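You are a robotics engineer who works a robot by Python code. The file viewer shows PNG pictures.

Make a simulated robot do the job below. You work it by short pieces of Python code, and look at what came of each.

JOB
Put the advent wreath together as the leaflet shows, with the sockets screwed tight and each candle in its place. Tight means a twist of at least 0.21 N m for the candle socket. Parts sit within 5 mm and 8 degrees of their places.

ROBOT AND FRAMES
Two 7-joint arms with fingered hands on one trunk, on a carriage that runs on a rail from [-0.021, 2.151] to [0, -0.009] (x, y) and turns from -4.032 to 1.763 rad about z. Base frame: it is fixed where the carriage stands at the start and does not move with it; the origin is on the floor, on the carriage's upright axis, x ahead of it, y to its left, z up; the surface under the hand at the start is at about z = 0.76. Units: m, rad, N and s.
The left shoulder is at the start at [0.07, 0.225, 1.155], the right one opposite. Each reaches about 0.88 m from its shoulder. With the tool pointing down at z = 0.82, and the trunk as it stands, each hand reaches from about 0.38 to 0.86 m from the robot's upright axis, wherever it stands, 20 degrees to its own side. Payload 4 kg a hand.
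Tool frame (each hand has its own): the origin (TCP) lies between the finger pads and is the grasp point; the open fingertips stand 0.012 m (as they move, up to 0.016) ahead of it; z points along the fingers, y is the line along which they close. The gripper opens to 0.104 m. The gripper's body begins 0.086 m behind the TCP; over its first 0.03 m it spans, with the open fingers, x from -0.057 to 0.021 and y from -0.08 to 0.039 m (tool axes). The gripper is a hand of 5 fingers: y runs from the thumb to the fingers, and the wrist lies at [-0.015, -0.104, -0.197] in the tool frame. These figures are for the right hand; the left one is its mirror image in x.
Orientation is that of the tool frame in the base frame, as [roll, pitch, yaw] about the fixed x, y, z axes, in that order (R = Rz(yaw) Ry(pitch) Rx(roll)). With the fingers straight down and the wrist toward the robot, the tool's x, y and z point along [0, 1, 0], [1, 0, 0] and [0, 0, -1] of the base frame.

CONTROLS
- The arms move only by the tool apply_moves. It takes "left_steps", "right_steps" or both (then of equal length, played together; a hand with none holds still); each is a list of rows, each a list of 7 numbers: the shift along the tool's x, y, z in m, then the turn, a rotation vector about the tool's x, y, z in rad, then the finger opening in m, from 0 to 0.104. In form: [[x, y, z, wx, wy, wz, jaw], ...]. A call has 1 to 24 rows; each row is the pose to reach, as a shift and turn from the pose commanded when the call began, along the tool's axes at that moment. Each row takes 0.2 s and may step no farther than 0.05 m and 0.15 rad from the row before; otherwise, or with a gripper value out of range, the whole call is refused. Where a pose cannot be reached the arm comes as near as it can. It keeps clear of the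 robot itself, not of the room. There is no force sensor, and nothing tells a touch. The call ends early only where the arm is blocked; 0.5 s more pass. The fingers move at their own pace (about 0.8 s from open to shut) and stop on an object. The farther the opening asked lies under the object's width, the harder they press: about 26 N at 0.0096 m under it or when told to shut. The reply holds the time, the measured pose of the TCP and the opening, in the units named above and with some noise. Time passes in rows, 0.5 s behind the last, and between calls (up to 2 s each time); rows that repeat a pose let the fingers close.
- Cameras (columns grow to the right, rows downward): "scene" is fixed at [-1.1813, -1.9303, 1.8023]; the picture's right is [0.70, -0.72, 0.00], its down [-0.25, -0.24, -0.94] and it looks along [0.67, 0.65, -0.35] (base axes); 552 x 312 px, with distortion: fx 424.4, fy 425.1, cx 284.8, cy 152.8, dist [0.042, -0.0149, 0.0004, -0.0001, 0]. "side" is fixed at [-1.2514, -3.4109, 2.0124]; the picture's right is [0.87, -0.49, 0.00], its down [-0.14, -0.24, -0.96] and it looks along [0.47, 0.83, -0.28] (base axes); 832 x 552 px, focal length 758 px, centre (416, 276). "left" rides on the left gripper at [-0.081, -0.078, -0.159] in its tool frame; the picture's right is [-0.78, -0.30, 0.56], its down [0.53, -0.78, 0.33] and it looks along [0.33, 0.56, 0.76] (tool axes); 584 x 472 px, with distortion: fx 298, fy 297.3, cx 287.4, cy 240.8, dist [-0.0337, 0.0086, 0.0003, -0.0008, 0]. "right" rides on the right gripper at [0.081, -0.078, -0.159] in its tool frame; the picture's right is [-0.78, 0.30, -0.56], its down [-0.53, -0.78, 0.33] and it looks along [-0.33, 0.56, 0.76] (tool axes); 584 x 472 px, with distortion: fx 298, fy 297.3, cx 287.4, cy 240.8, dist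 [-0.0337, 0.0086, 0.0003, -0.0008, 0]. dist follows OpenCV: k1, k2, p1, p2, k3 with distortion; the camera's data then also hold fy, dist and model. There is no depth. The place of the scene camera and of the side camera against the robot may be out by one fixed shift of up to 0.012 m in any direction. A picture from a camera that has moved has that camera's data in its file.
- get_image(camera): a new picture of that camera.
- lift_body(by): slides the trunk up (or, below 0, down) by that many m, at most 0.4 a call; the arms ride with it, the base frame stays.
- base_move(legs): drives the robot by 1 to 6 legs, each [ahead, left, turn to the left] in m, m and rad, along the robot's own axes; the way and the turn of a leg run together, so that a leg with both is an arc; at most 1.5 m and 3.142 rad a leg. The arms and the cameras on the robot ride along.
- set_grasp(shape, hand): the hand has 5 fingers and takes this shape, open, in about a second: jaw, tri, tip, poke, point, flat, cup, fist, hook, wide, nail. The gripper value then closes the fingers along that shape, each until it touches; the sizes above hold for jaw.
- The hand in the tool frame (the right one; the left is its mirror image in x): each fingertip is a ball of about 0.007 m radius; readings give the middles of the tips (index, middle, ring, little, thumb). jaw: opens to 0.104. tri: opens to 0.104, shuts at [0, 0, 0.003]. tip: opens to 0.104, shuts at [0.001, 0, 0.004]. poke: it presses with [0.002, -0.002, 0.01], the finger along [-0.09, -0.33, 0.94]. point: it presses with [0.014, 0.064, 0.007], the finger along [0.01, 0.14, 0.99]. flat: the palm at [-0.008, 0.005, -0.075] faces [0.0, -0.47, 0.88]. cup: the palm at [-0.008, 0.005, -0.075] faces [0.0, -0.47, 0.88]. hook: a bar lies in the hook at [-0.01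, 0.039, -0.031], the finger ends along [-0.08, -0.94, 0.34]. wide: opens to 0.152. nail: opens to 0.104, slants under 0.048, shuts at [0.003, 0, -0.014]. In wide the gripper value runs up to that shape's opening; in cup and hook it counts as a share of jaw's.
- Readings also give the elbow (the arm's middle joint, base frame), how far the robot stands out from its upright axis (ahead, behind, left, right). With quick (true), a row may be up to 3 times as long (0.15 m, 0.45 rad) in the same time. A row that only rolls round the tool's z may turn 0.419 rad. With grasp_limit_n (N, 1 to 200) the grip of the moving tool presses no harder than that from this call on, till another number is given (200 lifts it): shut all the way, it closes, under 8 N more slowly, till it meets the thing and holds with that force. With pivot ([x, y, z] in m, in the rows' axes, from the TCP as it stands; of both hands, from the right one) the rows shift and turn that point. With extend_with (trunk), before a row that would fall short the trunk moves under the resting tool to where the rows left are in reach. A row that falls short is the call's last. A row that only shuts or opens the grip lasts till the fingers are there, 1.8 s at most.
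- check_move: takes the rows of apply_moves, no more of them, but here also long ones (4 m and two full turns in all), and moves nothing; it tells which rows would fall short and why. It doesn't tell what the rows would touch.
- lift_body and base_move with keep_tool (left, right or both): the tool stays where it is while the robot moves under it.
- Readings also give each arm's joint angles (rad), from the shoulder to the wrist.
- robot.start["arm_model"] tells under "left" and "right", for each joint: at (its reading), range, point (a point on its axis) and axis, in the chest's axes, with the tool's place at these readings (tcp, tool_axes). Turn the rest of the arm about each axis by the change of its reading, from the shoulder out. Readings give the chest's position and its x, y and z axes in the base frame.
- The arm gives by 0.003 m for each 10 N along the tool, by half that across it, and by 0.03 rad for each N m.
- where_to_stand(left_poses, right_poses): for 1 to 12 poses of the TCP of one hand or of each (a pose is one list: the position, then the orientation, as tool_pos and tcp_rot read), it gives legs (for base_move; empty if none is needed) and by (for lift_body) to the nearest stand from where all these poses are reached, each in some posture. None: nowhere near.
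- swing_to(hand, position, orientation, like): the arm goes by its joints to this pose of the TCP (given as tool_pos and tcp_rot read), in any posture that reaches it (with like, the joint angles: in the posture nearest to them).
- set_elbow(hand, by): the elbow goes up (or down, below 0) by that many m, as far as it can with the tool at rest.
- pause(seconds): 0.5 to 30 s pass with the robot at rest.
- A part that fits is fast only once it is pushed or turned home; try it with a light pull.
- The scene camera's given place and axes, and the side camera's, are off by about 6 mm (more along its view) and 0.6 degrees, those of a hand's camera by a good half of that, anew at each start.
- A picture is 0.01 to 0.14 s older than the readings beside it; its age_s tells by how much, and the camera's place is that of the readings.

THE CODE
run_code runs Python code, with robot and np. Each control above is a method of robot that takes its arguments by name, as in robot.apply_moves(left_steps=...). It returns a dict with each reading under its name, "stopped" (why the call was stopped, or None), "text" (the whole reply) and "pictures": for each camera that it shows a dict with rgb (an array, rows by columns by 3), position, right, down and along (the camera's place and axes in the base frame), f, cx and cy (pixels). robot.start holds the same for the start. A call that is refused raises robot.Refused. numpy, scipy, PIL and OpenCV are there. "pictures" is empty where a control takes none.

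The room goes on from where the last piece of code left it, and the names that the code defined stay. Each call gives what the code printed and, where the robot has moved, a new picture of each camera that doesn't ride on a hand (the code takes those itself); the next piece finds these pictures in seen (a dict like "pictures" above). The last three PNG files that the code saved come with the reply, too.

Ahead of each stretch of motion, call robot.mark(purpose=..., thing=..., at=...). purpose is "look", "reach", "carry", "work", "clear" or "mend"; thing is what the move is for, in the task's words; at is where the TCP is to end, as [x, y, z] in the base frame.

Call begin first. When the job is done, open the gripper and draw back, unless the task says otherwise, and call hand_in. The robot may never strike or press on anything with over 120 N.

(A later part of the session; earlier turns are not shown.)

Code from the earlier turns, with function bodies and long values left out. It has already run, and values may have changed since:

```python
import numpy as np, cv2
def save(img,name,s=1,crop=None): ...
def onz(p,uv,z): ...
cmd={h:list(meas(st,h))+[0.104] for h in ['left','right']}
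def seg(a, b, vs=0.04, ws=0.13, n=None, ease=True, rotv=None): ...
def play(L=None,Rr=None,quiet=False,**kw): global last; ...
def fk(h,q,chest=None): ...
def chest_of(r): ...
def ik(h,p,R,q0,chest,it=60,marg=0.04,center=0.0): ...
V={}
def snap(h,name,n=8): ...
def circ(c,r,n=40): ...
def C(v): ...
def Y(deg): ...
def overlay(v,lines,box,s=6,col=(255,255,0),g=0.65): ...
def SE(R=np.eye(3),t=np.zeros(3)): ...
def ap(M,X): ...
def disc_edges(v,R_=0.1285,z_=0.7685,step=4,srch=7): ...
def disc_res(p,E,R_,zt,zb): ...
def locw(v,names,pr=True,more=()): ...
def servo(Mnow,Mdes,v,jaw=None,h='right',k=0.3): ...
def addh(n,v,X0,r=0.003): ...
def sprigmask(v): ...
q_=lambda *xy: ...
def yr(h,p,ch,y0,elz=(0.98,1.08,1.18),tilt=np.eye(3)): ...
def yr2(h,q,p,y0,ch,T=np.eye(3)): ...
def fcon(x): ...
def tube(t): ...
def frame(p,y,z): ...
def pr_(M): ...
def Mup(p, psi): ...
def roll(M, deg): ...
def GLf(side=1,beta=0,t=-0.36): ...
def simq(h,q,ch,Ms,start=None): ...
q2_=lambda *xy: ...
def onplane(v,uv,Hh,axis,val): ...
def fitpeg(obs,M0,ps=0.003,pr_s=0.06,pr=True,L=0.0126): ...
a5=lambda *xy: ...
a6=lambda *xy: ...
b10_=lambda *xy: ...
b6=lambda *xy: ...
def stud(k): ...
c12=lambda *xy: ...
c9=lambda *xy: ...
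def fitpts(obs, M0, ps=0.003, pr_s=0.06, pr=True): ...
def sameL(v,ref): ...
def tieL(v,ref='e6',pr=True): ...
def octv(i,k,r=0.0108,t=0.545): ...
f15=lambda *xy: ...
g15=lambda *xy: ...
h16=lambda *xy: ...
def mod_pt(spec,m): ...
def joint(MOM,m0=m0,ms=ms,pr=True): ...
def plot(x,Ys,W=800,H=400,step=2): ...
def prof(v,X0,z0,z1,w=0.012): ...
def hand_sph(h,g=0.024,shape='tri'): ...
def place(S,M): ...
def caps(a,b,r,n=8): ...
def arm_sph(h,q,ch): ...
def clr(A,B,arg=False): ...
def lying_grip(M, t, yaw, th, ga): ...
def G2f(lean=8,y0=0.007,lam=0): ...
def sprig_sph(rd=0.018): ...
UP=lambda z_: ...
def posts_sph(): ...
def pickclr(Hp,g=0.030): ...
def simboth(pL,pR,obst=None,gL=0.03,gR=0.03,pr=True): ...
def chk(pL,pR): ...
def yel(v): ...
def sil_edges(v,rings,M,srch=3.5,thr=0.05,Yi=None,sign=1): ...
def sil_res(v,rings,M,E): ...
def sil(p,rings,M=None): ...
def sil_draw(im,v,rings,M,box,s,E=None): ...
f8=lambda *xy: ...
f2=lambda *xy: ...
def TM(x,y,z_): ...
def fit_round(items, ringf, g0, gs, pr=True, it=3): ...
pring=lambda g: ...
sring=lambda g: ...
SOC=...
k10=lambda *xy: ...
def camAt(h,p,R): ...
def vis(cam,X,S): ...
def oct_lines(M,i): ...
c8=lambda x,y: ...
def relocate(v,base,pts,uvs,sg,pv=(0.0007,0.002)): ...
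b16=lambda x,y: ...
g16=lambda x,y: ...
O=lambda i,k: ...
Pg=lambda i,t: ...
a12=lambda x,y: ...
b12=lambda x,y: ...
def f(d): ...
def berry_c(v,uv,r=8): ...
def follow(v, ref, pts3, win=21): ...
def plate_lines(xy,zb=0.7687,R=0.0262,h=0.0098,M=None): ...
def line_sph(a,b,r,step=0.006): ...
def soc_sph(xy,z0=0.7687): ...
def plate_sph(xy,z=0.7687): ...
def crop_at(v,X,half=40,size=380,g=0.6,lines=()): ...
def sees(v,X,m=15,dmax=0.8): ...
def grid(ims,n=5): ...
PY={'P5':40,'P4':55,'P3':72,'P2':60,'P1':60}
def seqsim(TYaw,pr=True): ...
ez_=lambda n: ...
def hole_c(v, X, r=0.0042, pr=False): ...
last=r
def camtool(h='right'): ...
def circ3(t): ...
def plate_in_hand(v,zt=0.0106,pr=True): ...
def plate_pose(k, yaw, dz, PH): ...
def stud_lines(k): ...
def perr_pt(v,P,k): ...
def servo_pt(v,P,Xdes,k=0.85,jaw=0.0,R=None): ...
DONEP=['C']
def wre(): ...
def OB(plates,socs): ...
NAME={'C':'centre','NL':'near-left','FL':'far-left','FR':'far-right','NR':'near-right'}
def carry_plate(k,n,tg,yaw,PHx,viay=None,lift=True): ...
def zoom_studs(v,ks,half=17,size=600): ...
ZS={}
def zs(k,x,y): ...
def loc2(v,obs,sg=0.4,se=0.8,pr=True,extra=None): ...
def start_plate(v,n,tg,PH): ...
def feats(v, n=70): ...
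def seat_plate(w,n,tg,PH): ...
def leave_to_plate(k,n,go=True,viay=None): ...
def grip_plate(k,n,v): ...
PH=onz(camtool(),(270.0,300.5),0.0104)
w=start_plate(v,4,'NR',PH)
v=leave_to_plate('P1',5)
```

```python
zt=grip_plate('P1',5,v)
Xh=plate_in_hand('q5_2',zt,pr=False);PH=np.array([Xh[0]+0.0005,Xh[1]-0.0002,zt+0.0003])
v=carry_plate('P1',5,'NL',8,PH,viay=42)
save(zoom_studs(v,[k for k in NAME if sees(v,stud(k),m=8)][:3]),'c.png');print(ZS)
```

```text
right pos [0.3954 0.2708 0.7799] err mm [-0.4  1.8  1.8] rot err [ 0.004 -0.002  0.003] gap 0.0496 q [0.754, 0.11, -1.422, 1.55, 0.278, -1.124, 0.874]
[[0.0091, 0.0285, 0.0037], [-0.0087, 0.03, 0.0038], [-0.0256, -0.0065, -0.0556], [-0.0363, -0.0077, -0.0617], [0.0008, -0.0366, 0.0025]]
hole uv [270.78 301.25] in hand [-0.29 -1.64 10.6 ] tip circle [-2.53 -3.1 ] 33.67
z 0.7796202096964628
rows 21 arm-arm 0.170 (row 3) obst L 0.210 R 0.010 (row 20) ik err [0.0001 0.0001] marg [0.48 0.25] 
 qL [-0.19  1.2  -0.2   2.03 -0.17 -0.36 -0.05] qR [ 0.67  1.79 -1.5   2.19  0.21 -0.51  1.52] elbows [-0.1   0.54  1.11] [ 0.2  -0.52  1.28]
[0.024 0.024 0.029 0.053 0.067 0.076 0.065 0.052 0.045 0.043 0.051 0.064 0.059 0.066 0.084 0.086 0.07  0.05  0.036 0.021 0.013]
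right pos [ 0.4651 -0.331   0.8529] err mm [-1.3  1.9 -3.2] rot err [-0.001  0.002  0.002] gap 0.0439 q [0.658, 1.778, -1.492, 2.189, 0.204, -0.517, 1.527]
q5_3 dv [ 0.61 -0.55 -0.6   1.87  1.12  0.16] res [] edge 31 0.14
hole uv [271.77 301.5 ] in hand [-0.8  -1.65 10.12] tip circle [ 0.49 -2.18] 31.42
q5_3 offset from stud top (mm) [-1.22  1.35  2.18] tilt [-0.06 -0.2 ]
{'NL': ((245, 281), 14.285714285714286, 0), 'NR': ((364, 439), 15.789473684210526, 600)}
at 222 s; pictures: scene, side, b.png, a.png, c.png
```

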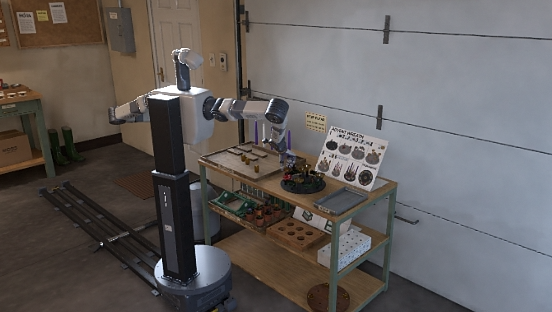

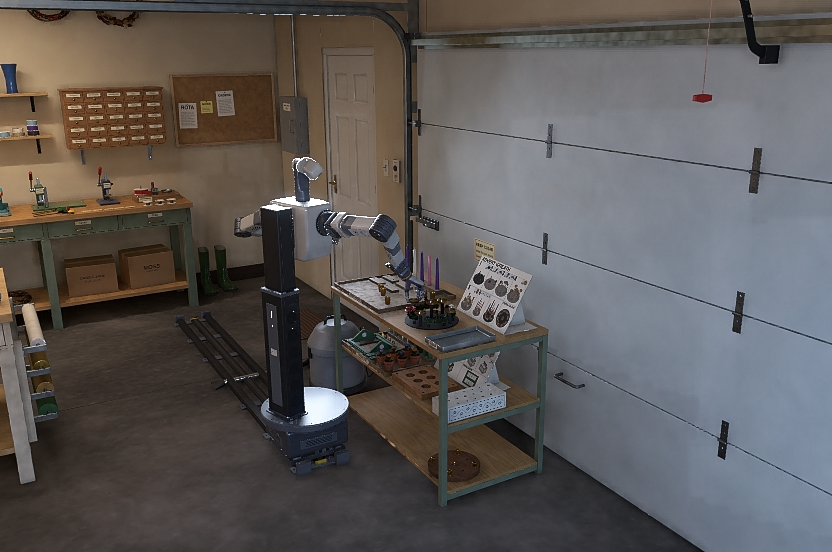

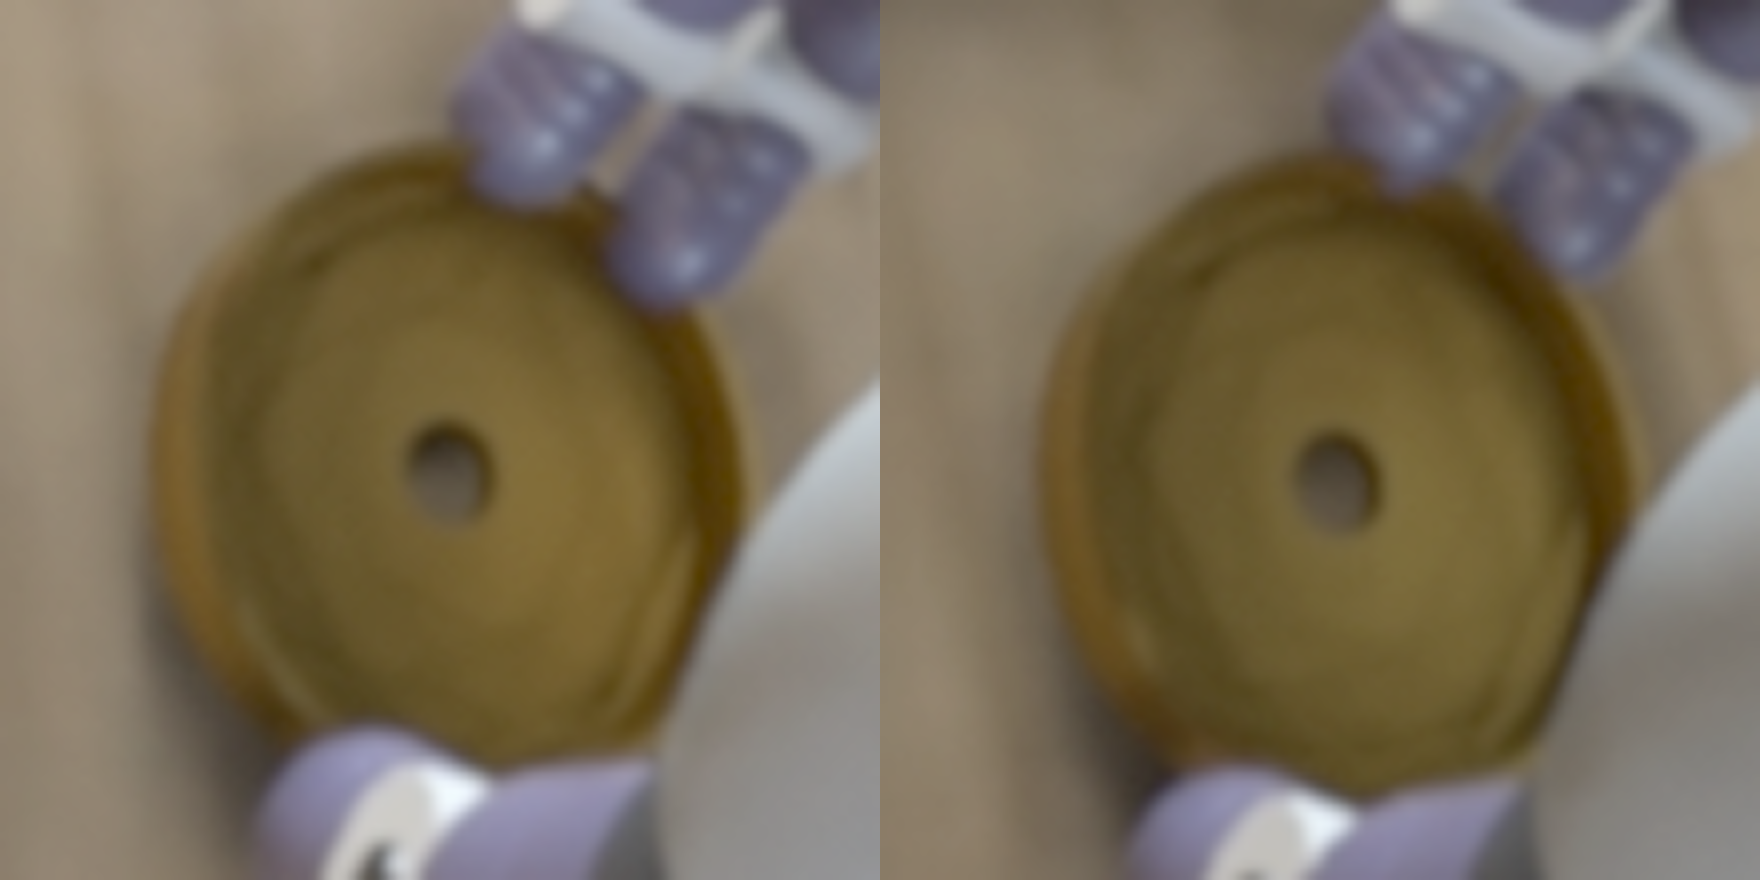

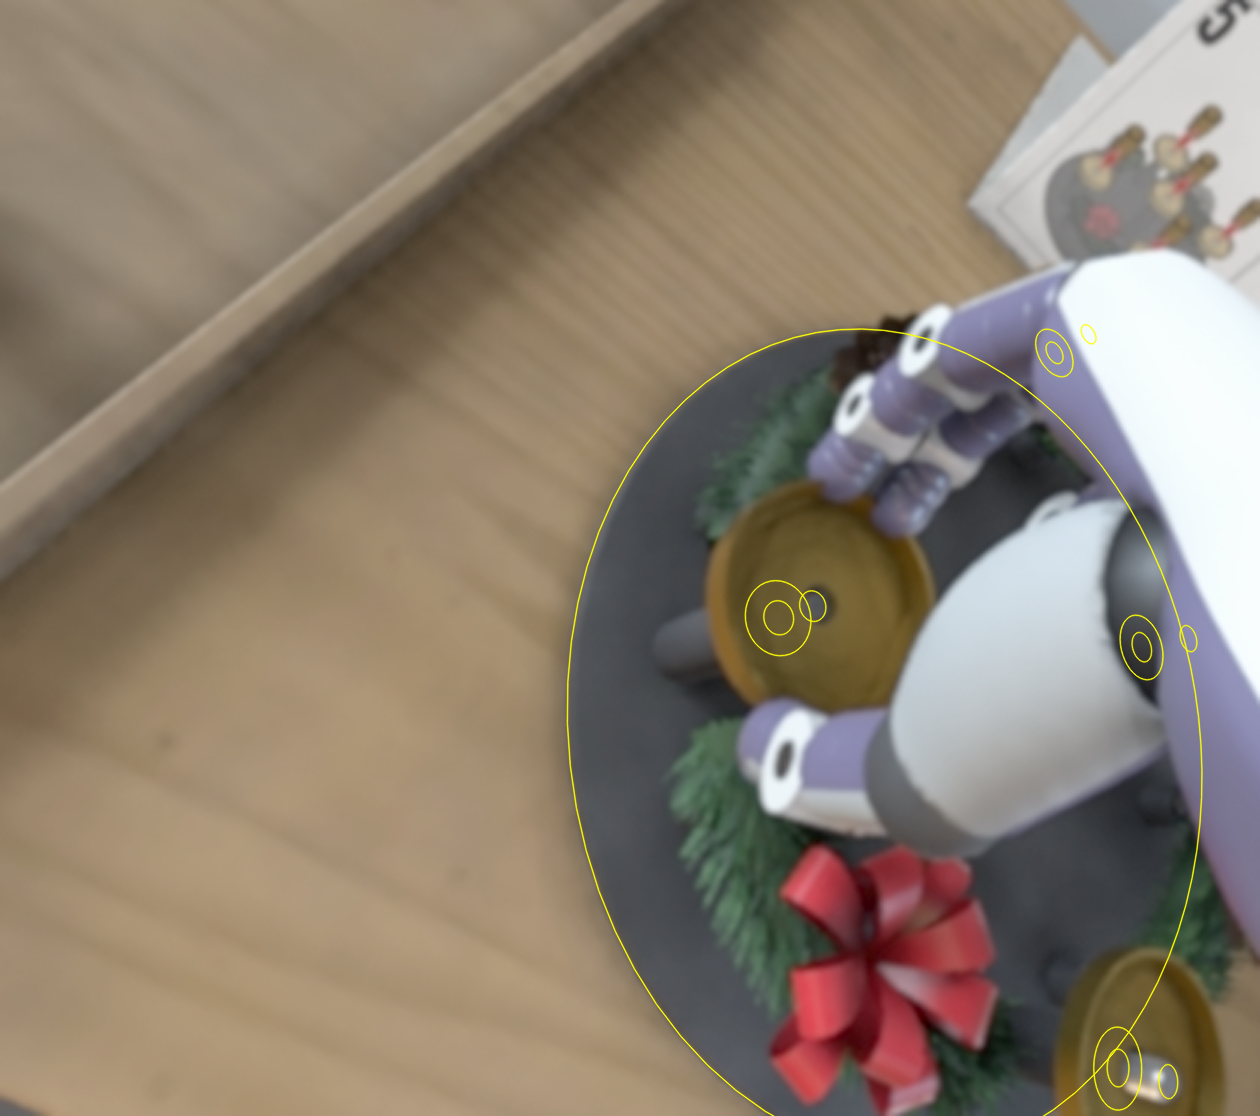

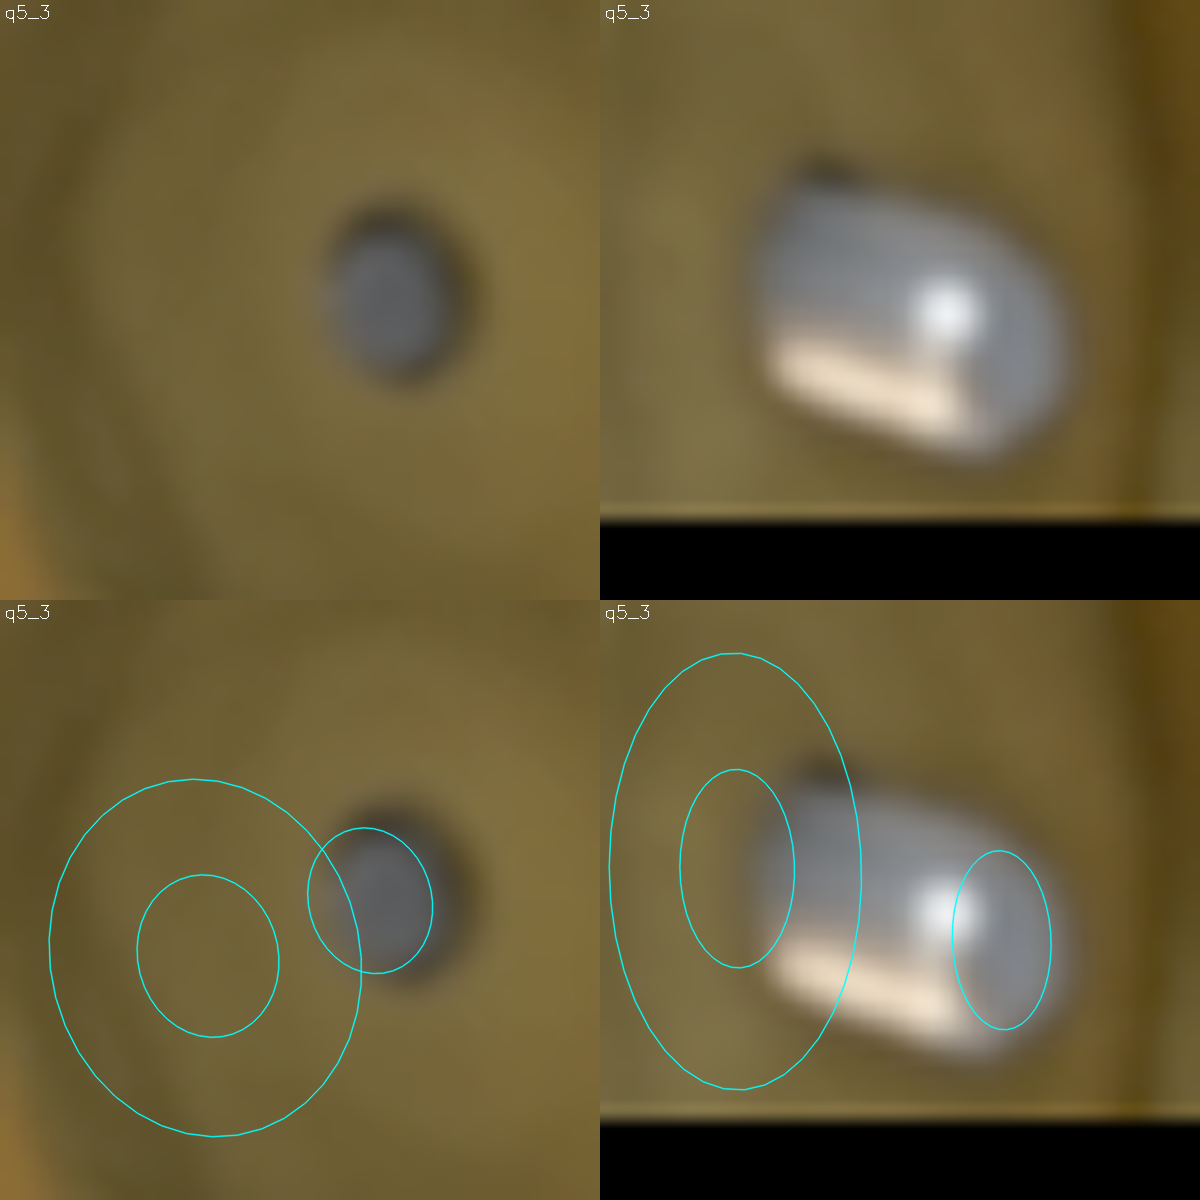

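```python
PH=onz(camtool(),(271.5,301.5),0.0103);print(PH);e=perr_pt(v,PH,'NL')
t0=servo_pt(v,PH,stud('NL')+[0,0,0.002],k=1.0);t0[0][:2]=cmd['right'][0][:2]-0.7*e[:2];t1=[t0[0]+[0,0,-0.005],t0[1],0.0];print(t0[0]-cmd['right'][0])
robot.mark(purpose='carry',thing='drip plate 5 onto the near-left stud',at=(t1[0]+[0,0,-0.011]).round(3).tolist())
r=play(Rr=[t0]+seg(t0,t1,n=2,ease=False));w='q5_4';snap('right',w,10);follow(w,v,feats(v));perr_pt(w,PH,'NL')
save(np.hstack([overlay(j,[],(220,245,320,345),9,g=0.6) for j in (v,w)]),'b.png')
```

```text
[-0.0007 -0.0017  0.0103]
q5_3 offset from stud top (mm) [-0.53  0.16  2.01] tilt [-0.06 -0.2 ]
[ 0.0004 -0.0001 -0.    ]
right pos [ 0.4668 -0.3325  0.8537] err mm [0.1 0.5 2.6] rot err [-0.003  0.002  0.002] gap 0.0439 q [0.656, 1.777, -1.487, 2.183, 0.211, -0.517, 1.522]
q5_4 n 53 d [-1.25  1.66  1.62 -0.97  1.51  0.67] med res 0.02
q5_4 offset from stud top (mm) [ 1.69 -0.45  2.13] tilt [ 0.   -0.29]
at 223 s; pictures: scene, side, b.png
```

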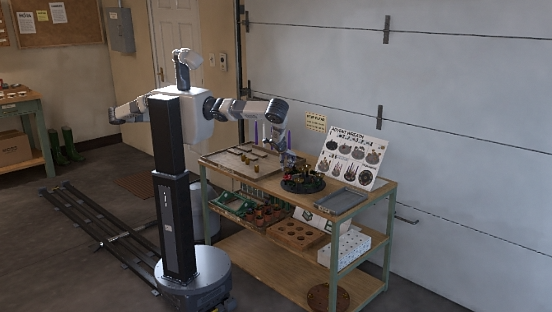

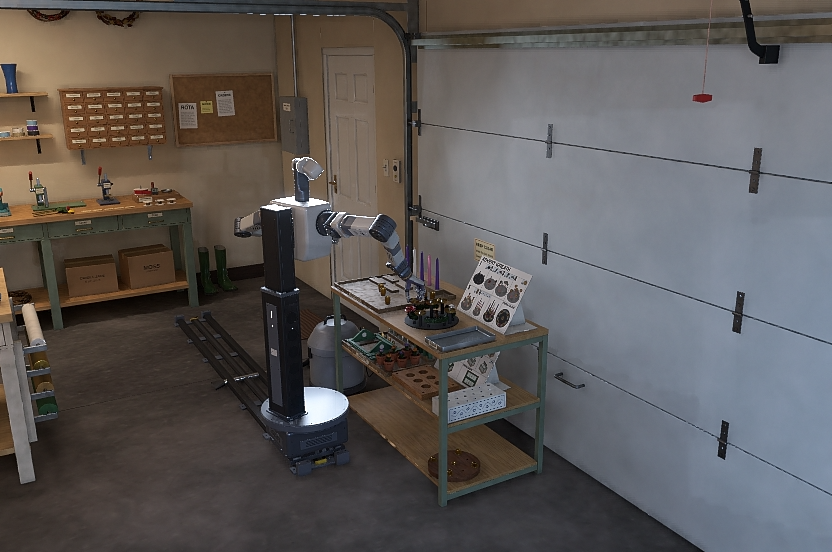

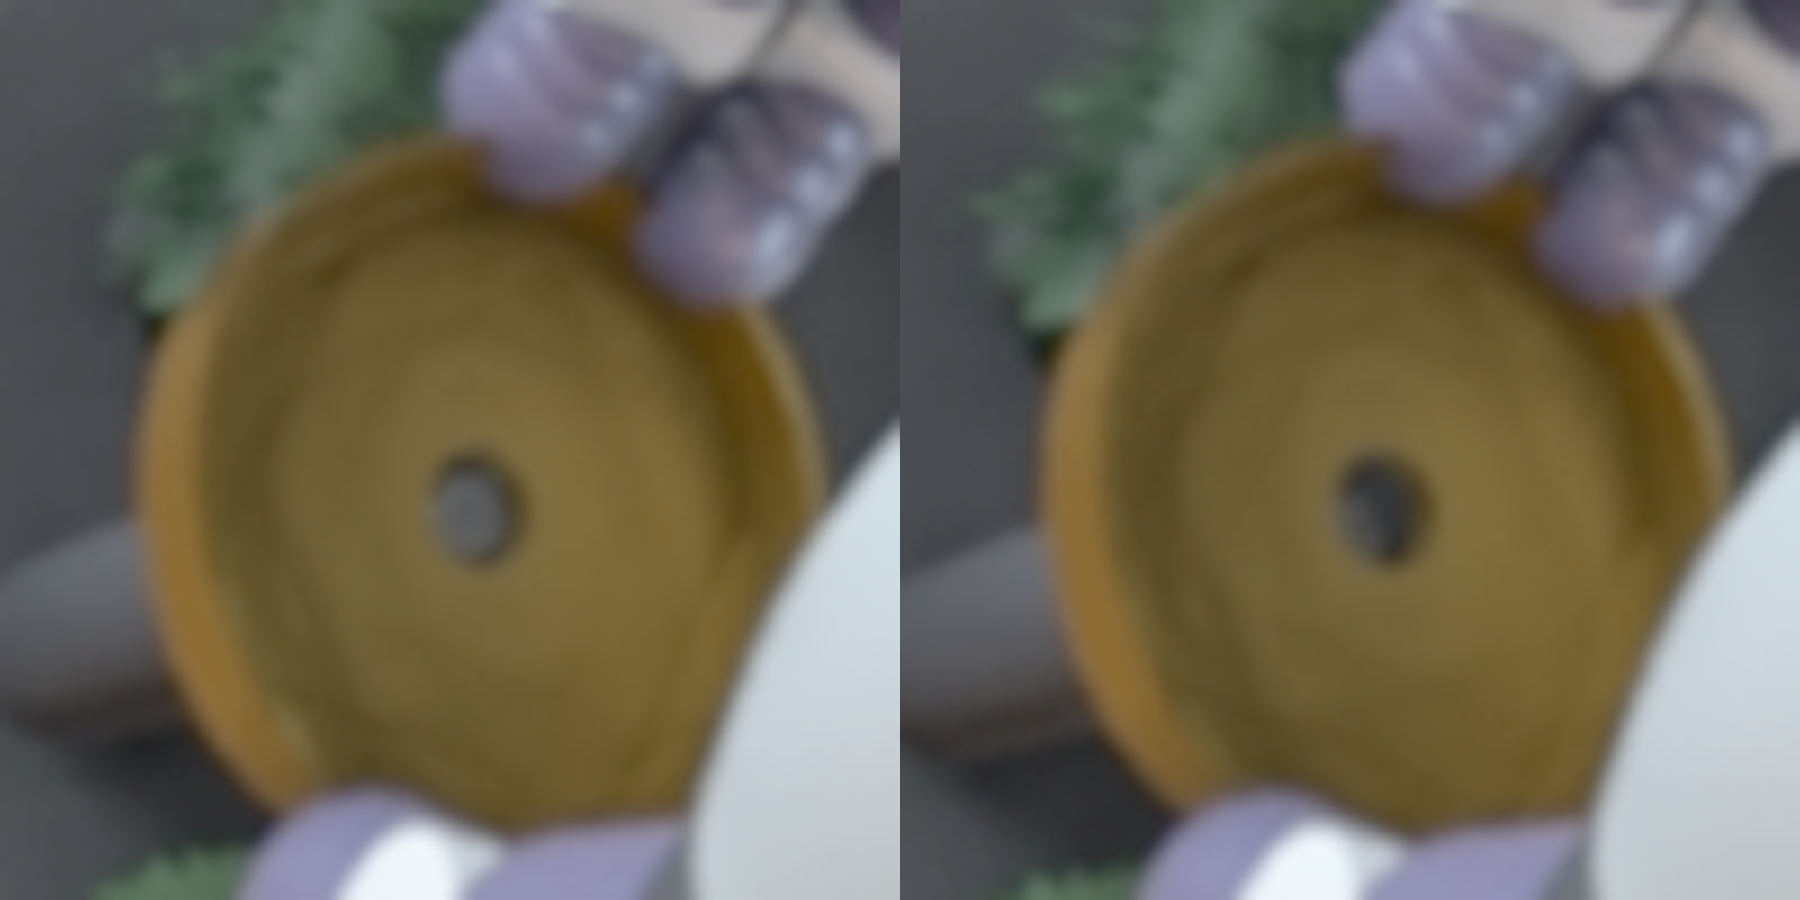

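```python
c=cmd['right'];a=[c[0]+[-0.0012,0.0004,0.002],c[1],0.0];b=[a[0]+[0,0,-0.004],c[1],0.0]
r=play(Rr=[a,a,b]);snap('right','q5_4b',10);follow('q5_4b',w,feats(w));perr_pt('q5_4b',PH,'NL')
save(np.hstack([overlay(j,[],(220,245,320,345),9,g=0.6) for j in (w,'q5_4b')]),'b.png')
```

```text
right pos [ 0.4652 -0.3327  0.8503] err mm [-0.3 -0.1  1.2] rot err [-0.003  0.002  0.002] gap 0.0437 q [0.658, 1.772, -1.501, 2.183, 0.187, -0.518, 1.541]
q5_4b n 51 d [ 0.45 -0.33 -1.43 -1.11 -0.03 -0.97] med res 0.03
q5_4b offset from stud top (mm) [-0.32 -0.3  -1.45] tilt [-0.05 -0.25]
at 224 s; pictures: scene, side, b.png
```

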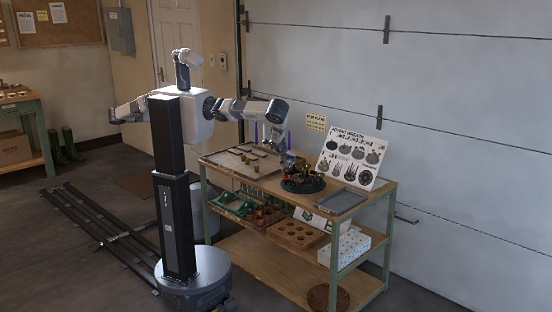

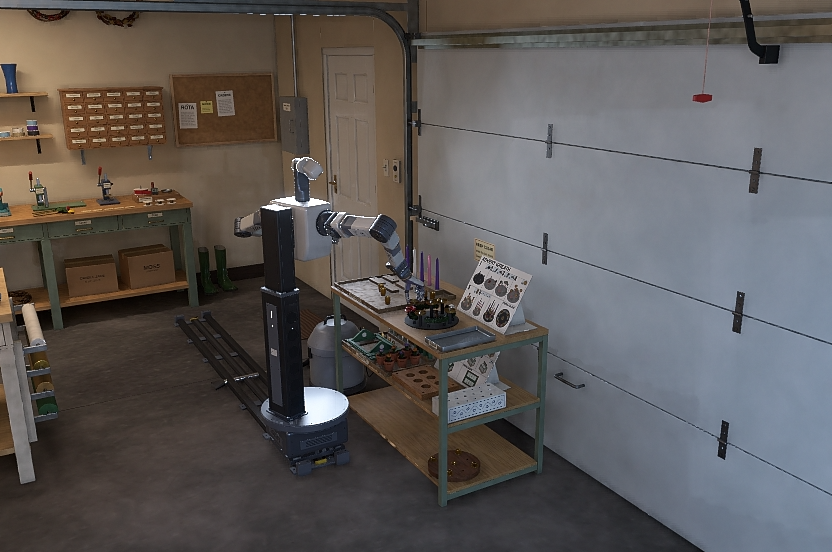

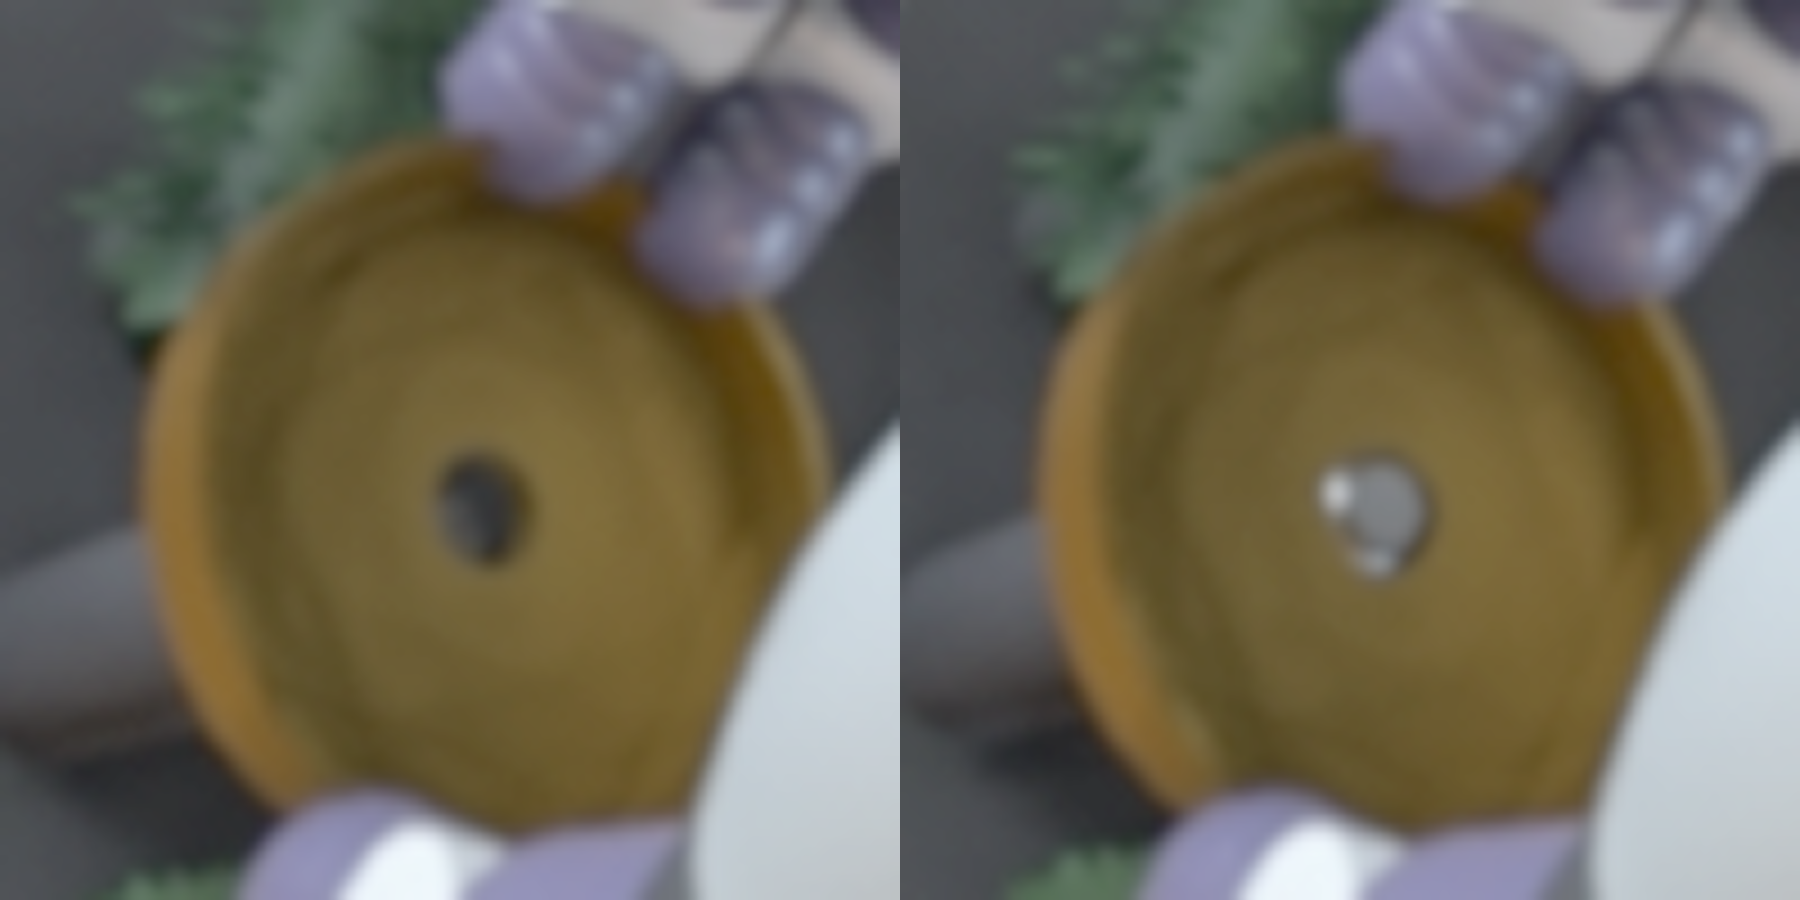

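```python
w='q5_4b';t=servo_pt(w,PH,stud('NL')+[0,0,-0.0148]);r=play(Rr=seg(cmd['right'],t,n=3));x='q5_5';snap('right',x,8)
follow(x,w,feats(w));e=perr_pt(x,PH,'NL');DONEP.append('NL')
save(np.hstack([overlay(j,l_,(220,245,320,345),9,g=0.6) for j,l_ in ((w,[]),(x,stud_lines('NL')))]),'b.png')
ims=[]
for s in SOC:
    X=np.array([*SOC[s],0.79]);vs=[(np.linalg.norm(X-C(v_)['position']),v_) for v_ in V if 'hand' in V[v_] and sees(v_,X,m=35,dmax=0.3)];vs.sort();print(s,[(v_,round(d,2)) for d,v_ in vs[:12]])
```

```text
right pos [ 0.4656 -0.3302  0.838 ] err mm [-0.2  2.   2.1] rot err [-0.005 -0.002 -0.   ] gap 0.0439 q [0.661, 1.74, -1.529, 2.157, 0.131, -0.52, 1.587]
q5_5 n 43 d [-0.6  -1.34  0.74  2.06 -1.66  2.03] med res 0.09
q5_5 offset from stud top (mm) [  0.14   1.09 -13.22] tilt [ 0.15 -0.23]
A [('q4_1', np.float64(0.28)), ('q2_2', np.float64(0.28)), ('s2G', np.float64(0.28)), ('s2C', np.float64(0.3)), ('q2_1', np.float64(0.3)), ('r4', np.float64(0.34)), ('d4', np.float64(0.35)), ('d3', np.float64(0.35)), ('g6', np.float64(0.35)), ('g5', np.float64(0.35))]
B [('q3_2', np.float64(0.25)), ('s2D', np.float64(0.25)), ('s2E', np.float64(0.26)), ('s2F', np.float64(0.26)), ('s2A', np.float64(0.26)), ('s2B', np.float64(0.27)), ('q3_1', np.float64(0.27)), ('s2G', np.float64(0.31)), ('d4', np.float64(0.32)), ('d3', np.float64(0.32)), ('g10', np.float64(0.32)), ('g9', np.float64(0.32))]
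C [('e4', np.float64(0.23)), ('e5', np.float64(0.23)), ('f6', np.float64(0.25)), ('f5', np.float64(0.25)), ('e7', np.float64(0.28)), ('e10', np.float64(0.28)), ('e12', np.float64(0.28)), ('e9', np.float64(0.28)), ('e8', np.float64(0.28)), ('e6', np.float64(0.28)), ('e11', np.float64(0.28)), ('f7', np.float64(0.29))]
D [('d2', np.float64(0.28))]
E []
at 225 s; pictures: scene, side, b.png
```

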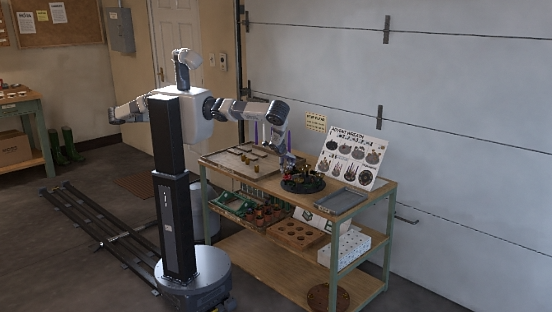

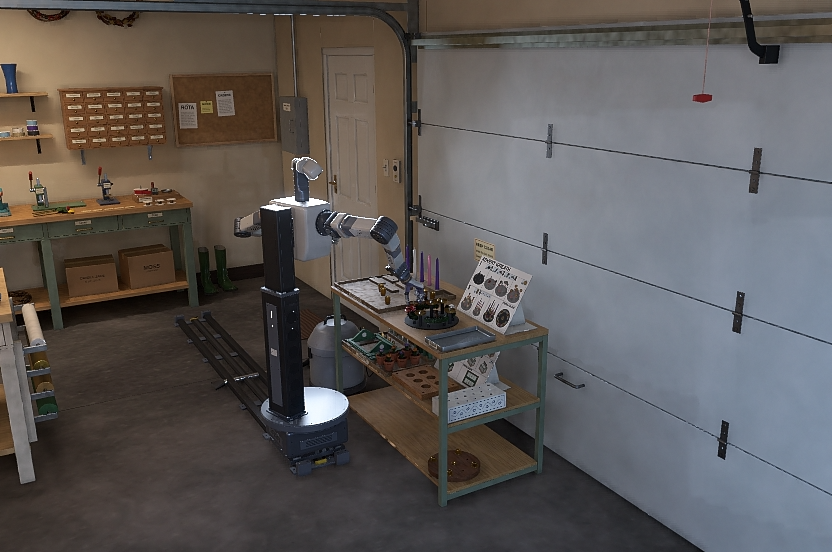

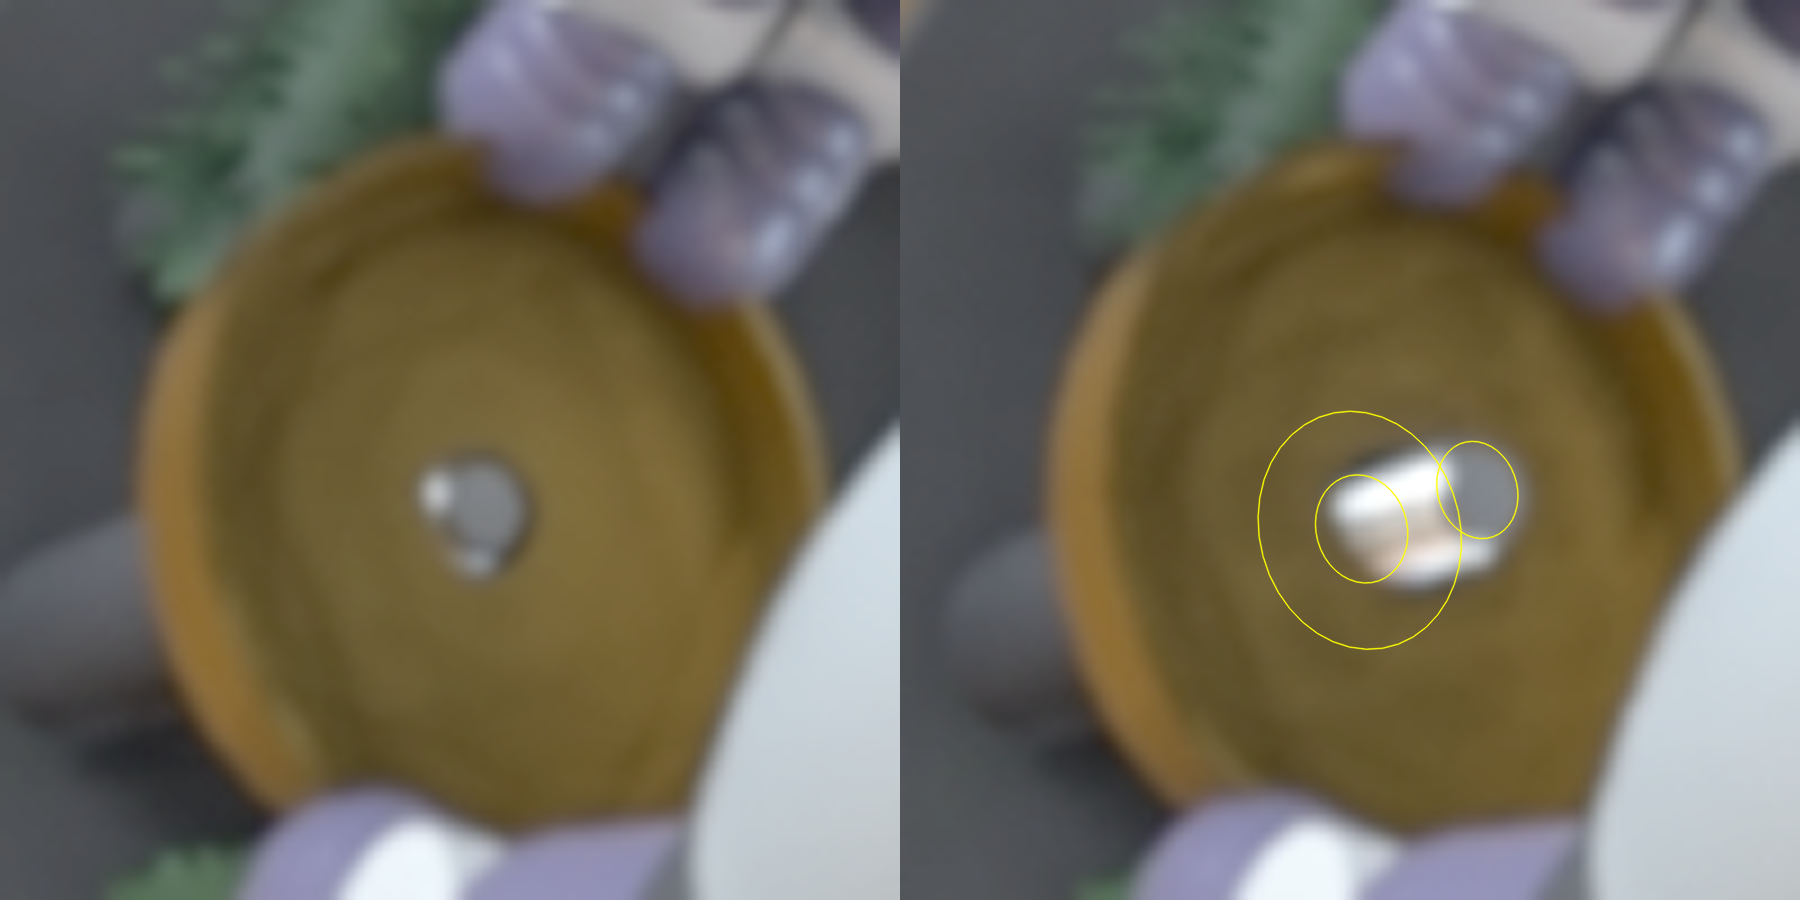

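```python
def soc_lines(xy=None,M=None,zb=0.7687):
    M=TM(xy[0],xy[1],zb) if M is None else M
    return [ap(M,circ([0,0,z_],r_,48)) for z_,r_ in SG]
SG=[(0,0.011),(0.0145,0.0135),(0.039,0.0135),(0.039,0.011)]
ims=[crop_at(v_,[*SOC[s],0.789],half=38,size=620,lines=l_) for l_ in (0,1) for s,v_ in (('C','f6'),('C','f7'),('B','q3_1')) for l_ in ([soc_lines(SOC[s]) if l_ else []])]
save(grid(ims,3),'a.png')
ims=[crop_at(v_,[*SOC[s],0.789],half=38,size=460) for s,v_ in (('A','g10'),('A','q2_1'),('B','g10'),('C','g10'),('D','f7'),('E','f7'),('E','g10'),('D','d2'))]
save(grid(ims,4),'b.png')
```

```text
at 225 s; pictures: a.png, b.png
```

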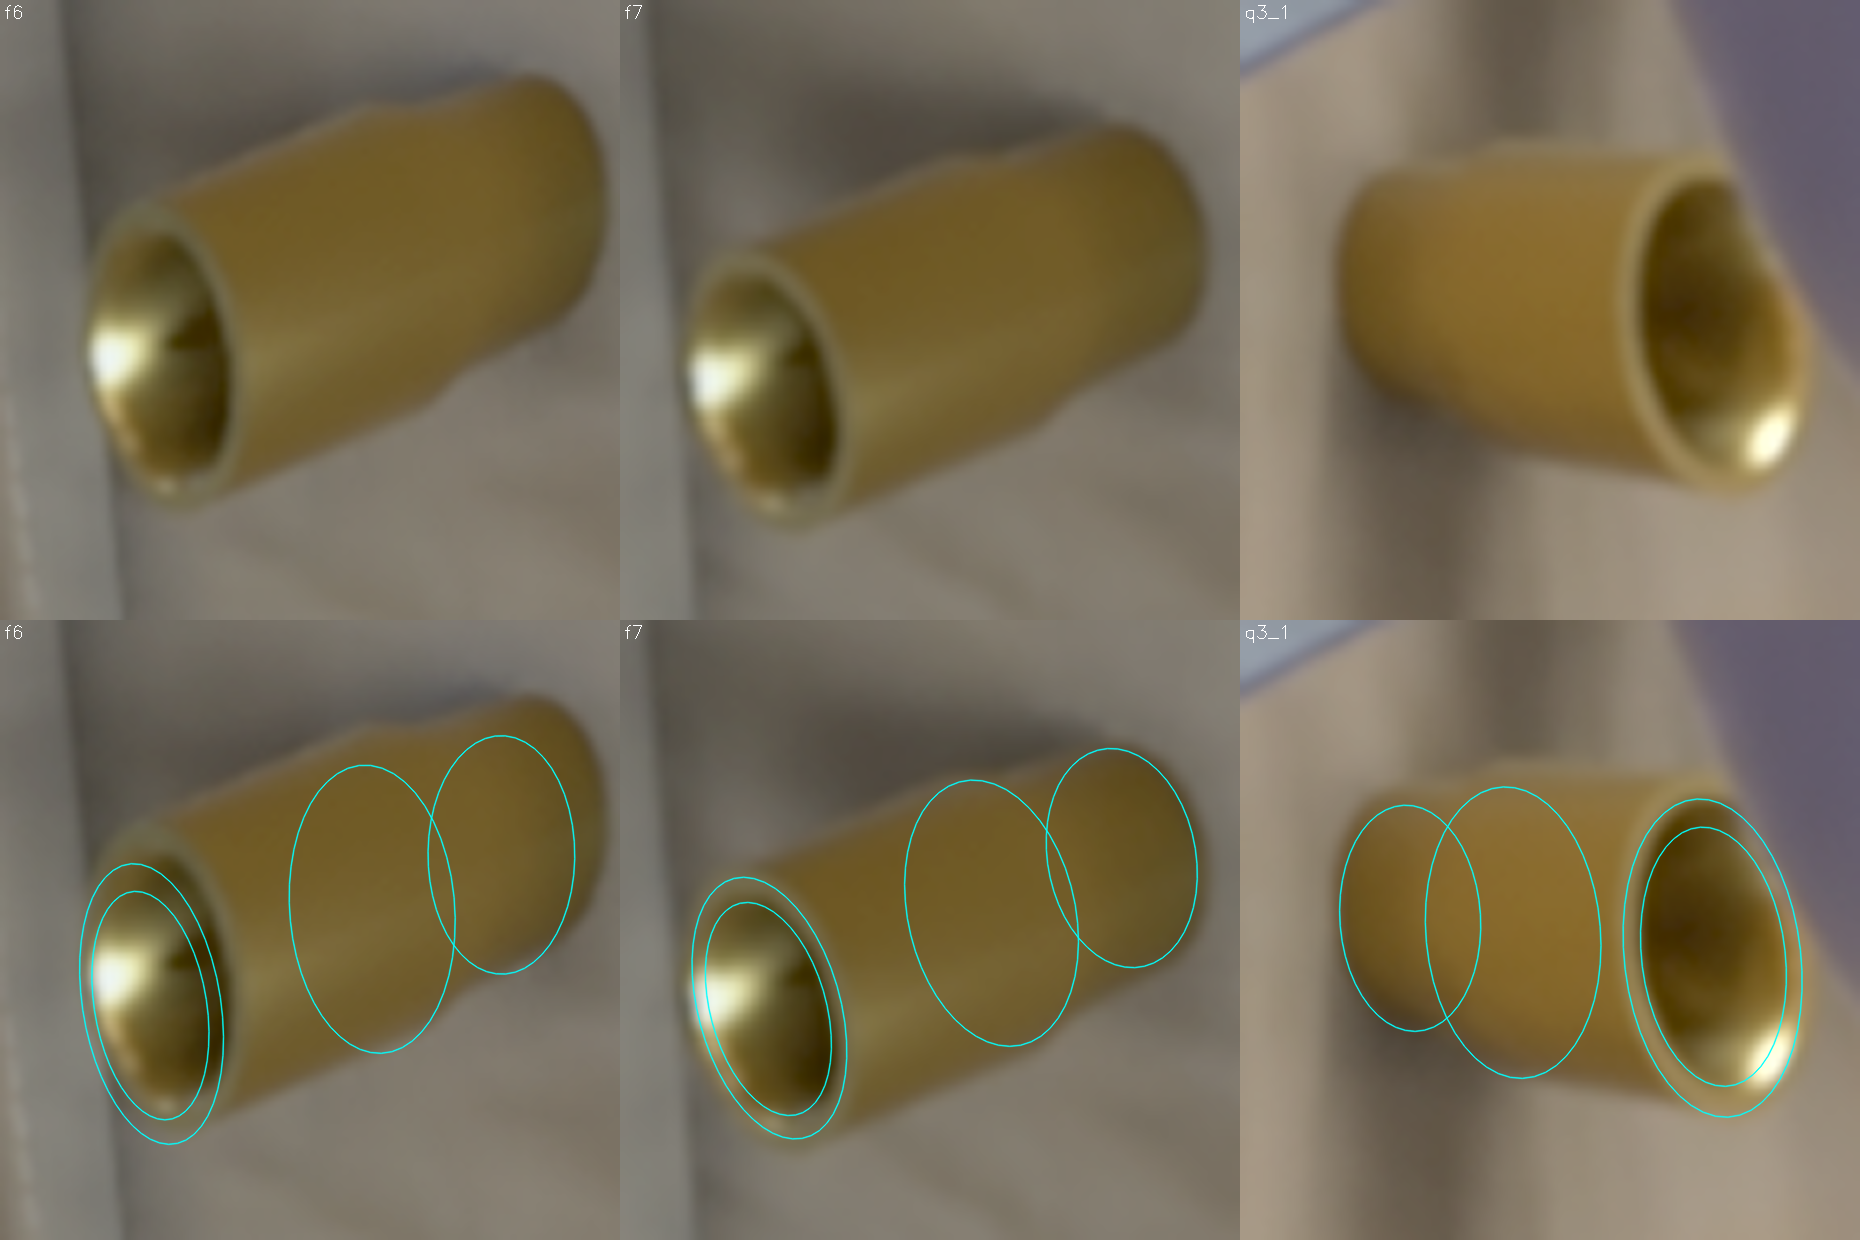

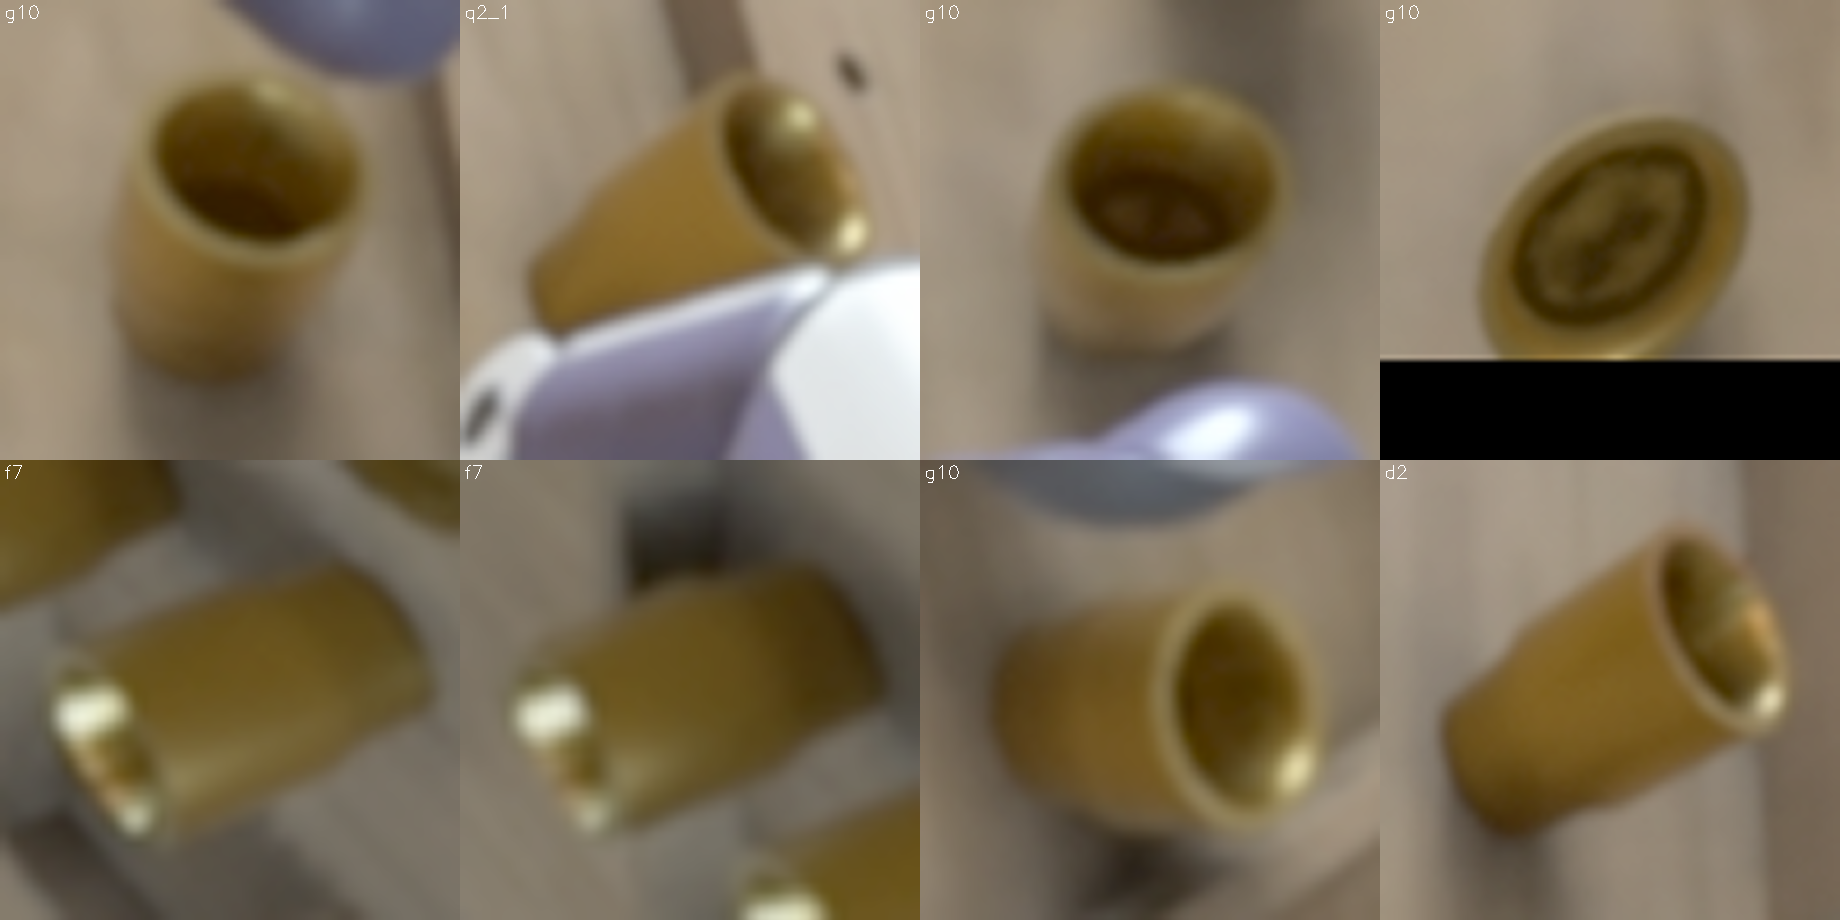

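```python
ch=chest_of(last);q0=np.array(last['right_joint angles'])
def stroke_sim(q,p,ys,ch):
    out=[]
    for y in ys:
        q2,e=ik('right',np.array(p),Y(y),q,ch,it=14,marg=0.1);out.append((y,q2,e,np.abs(q2-q).max(),fk('right',q2,ch)[2][3]));q=q2
    return out
for k in NAME:
    p=stud(k)+[0,0,0.022];E,mg,dq,qs,els=simq('right',q0,ch,[SE(Y(0),p+[0,0,0.04]),SE(Y(0),p)],start=cmd['right'])
    print(k,np.round(qs[-1],2),np.round(els[-1],2),yr2('right',qs[-1],p,0,ch))
```

```text
C [ 0.56  1.87 -1.32  1.98  0.59 -0.34  1.29] [ 0.19 -0.52  1.31] [(-132, [0.9, 1.3, -1.2, 1.6, 1.2, -1.9, 2.9]), (138, [-1.1, 2.1, -0.0, 1.2, -0.3, 1.3, 0.4])]
NL [ 0.69  1.79 -1.5   2.24  0.23 -0.65  1.62] [ 0.2  -0.53  1.28] [(-108, [0.8, 1.3, -1.2, 2.0, 1.1, -1.9, 2.9]), (264, [-1.0, 2.5, -0.0, 2.1, -1.7, 1.0, -0.0])]
FL [ 0.63  1.57 -1.17  1.77  0.82 -0.56  1.  ] [ 0.25 -0.51  1.22] [(-138, [1.1, 1.0, -1.4, 1.2, 1.3, -1.9, 2.9]), (168, [1.1, 1.0, -1.4, 0.8, 1.7, -1.9, -2.8])]
FR [-0.22  1.86 -0.78  1.57  1.06  0.04  0.98] [ 0.26 -0.5   1.31] [(-168, [1.0, 1.1, -1.2, 0.8, 1.4, -1.9, 2.9]), (60, [-1.1, 2.0, -0.3, 1.0, 0.4, 1.0, 0.9])]
NR [ 0.85  2.02 -1.8   2.01  0.01 -0.18  1.71] [ 0.13 -0.52  1.32] [(-126, [1.1, 1.6, -1.7, 1.9, 1.2, -1.6, 2.9]), (264, [0.9, 1.7, -1.6, 2.1, -2.2, 1.5, -0.6])]
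at 225 s; pictures: none, as the robot has not moved
```

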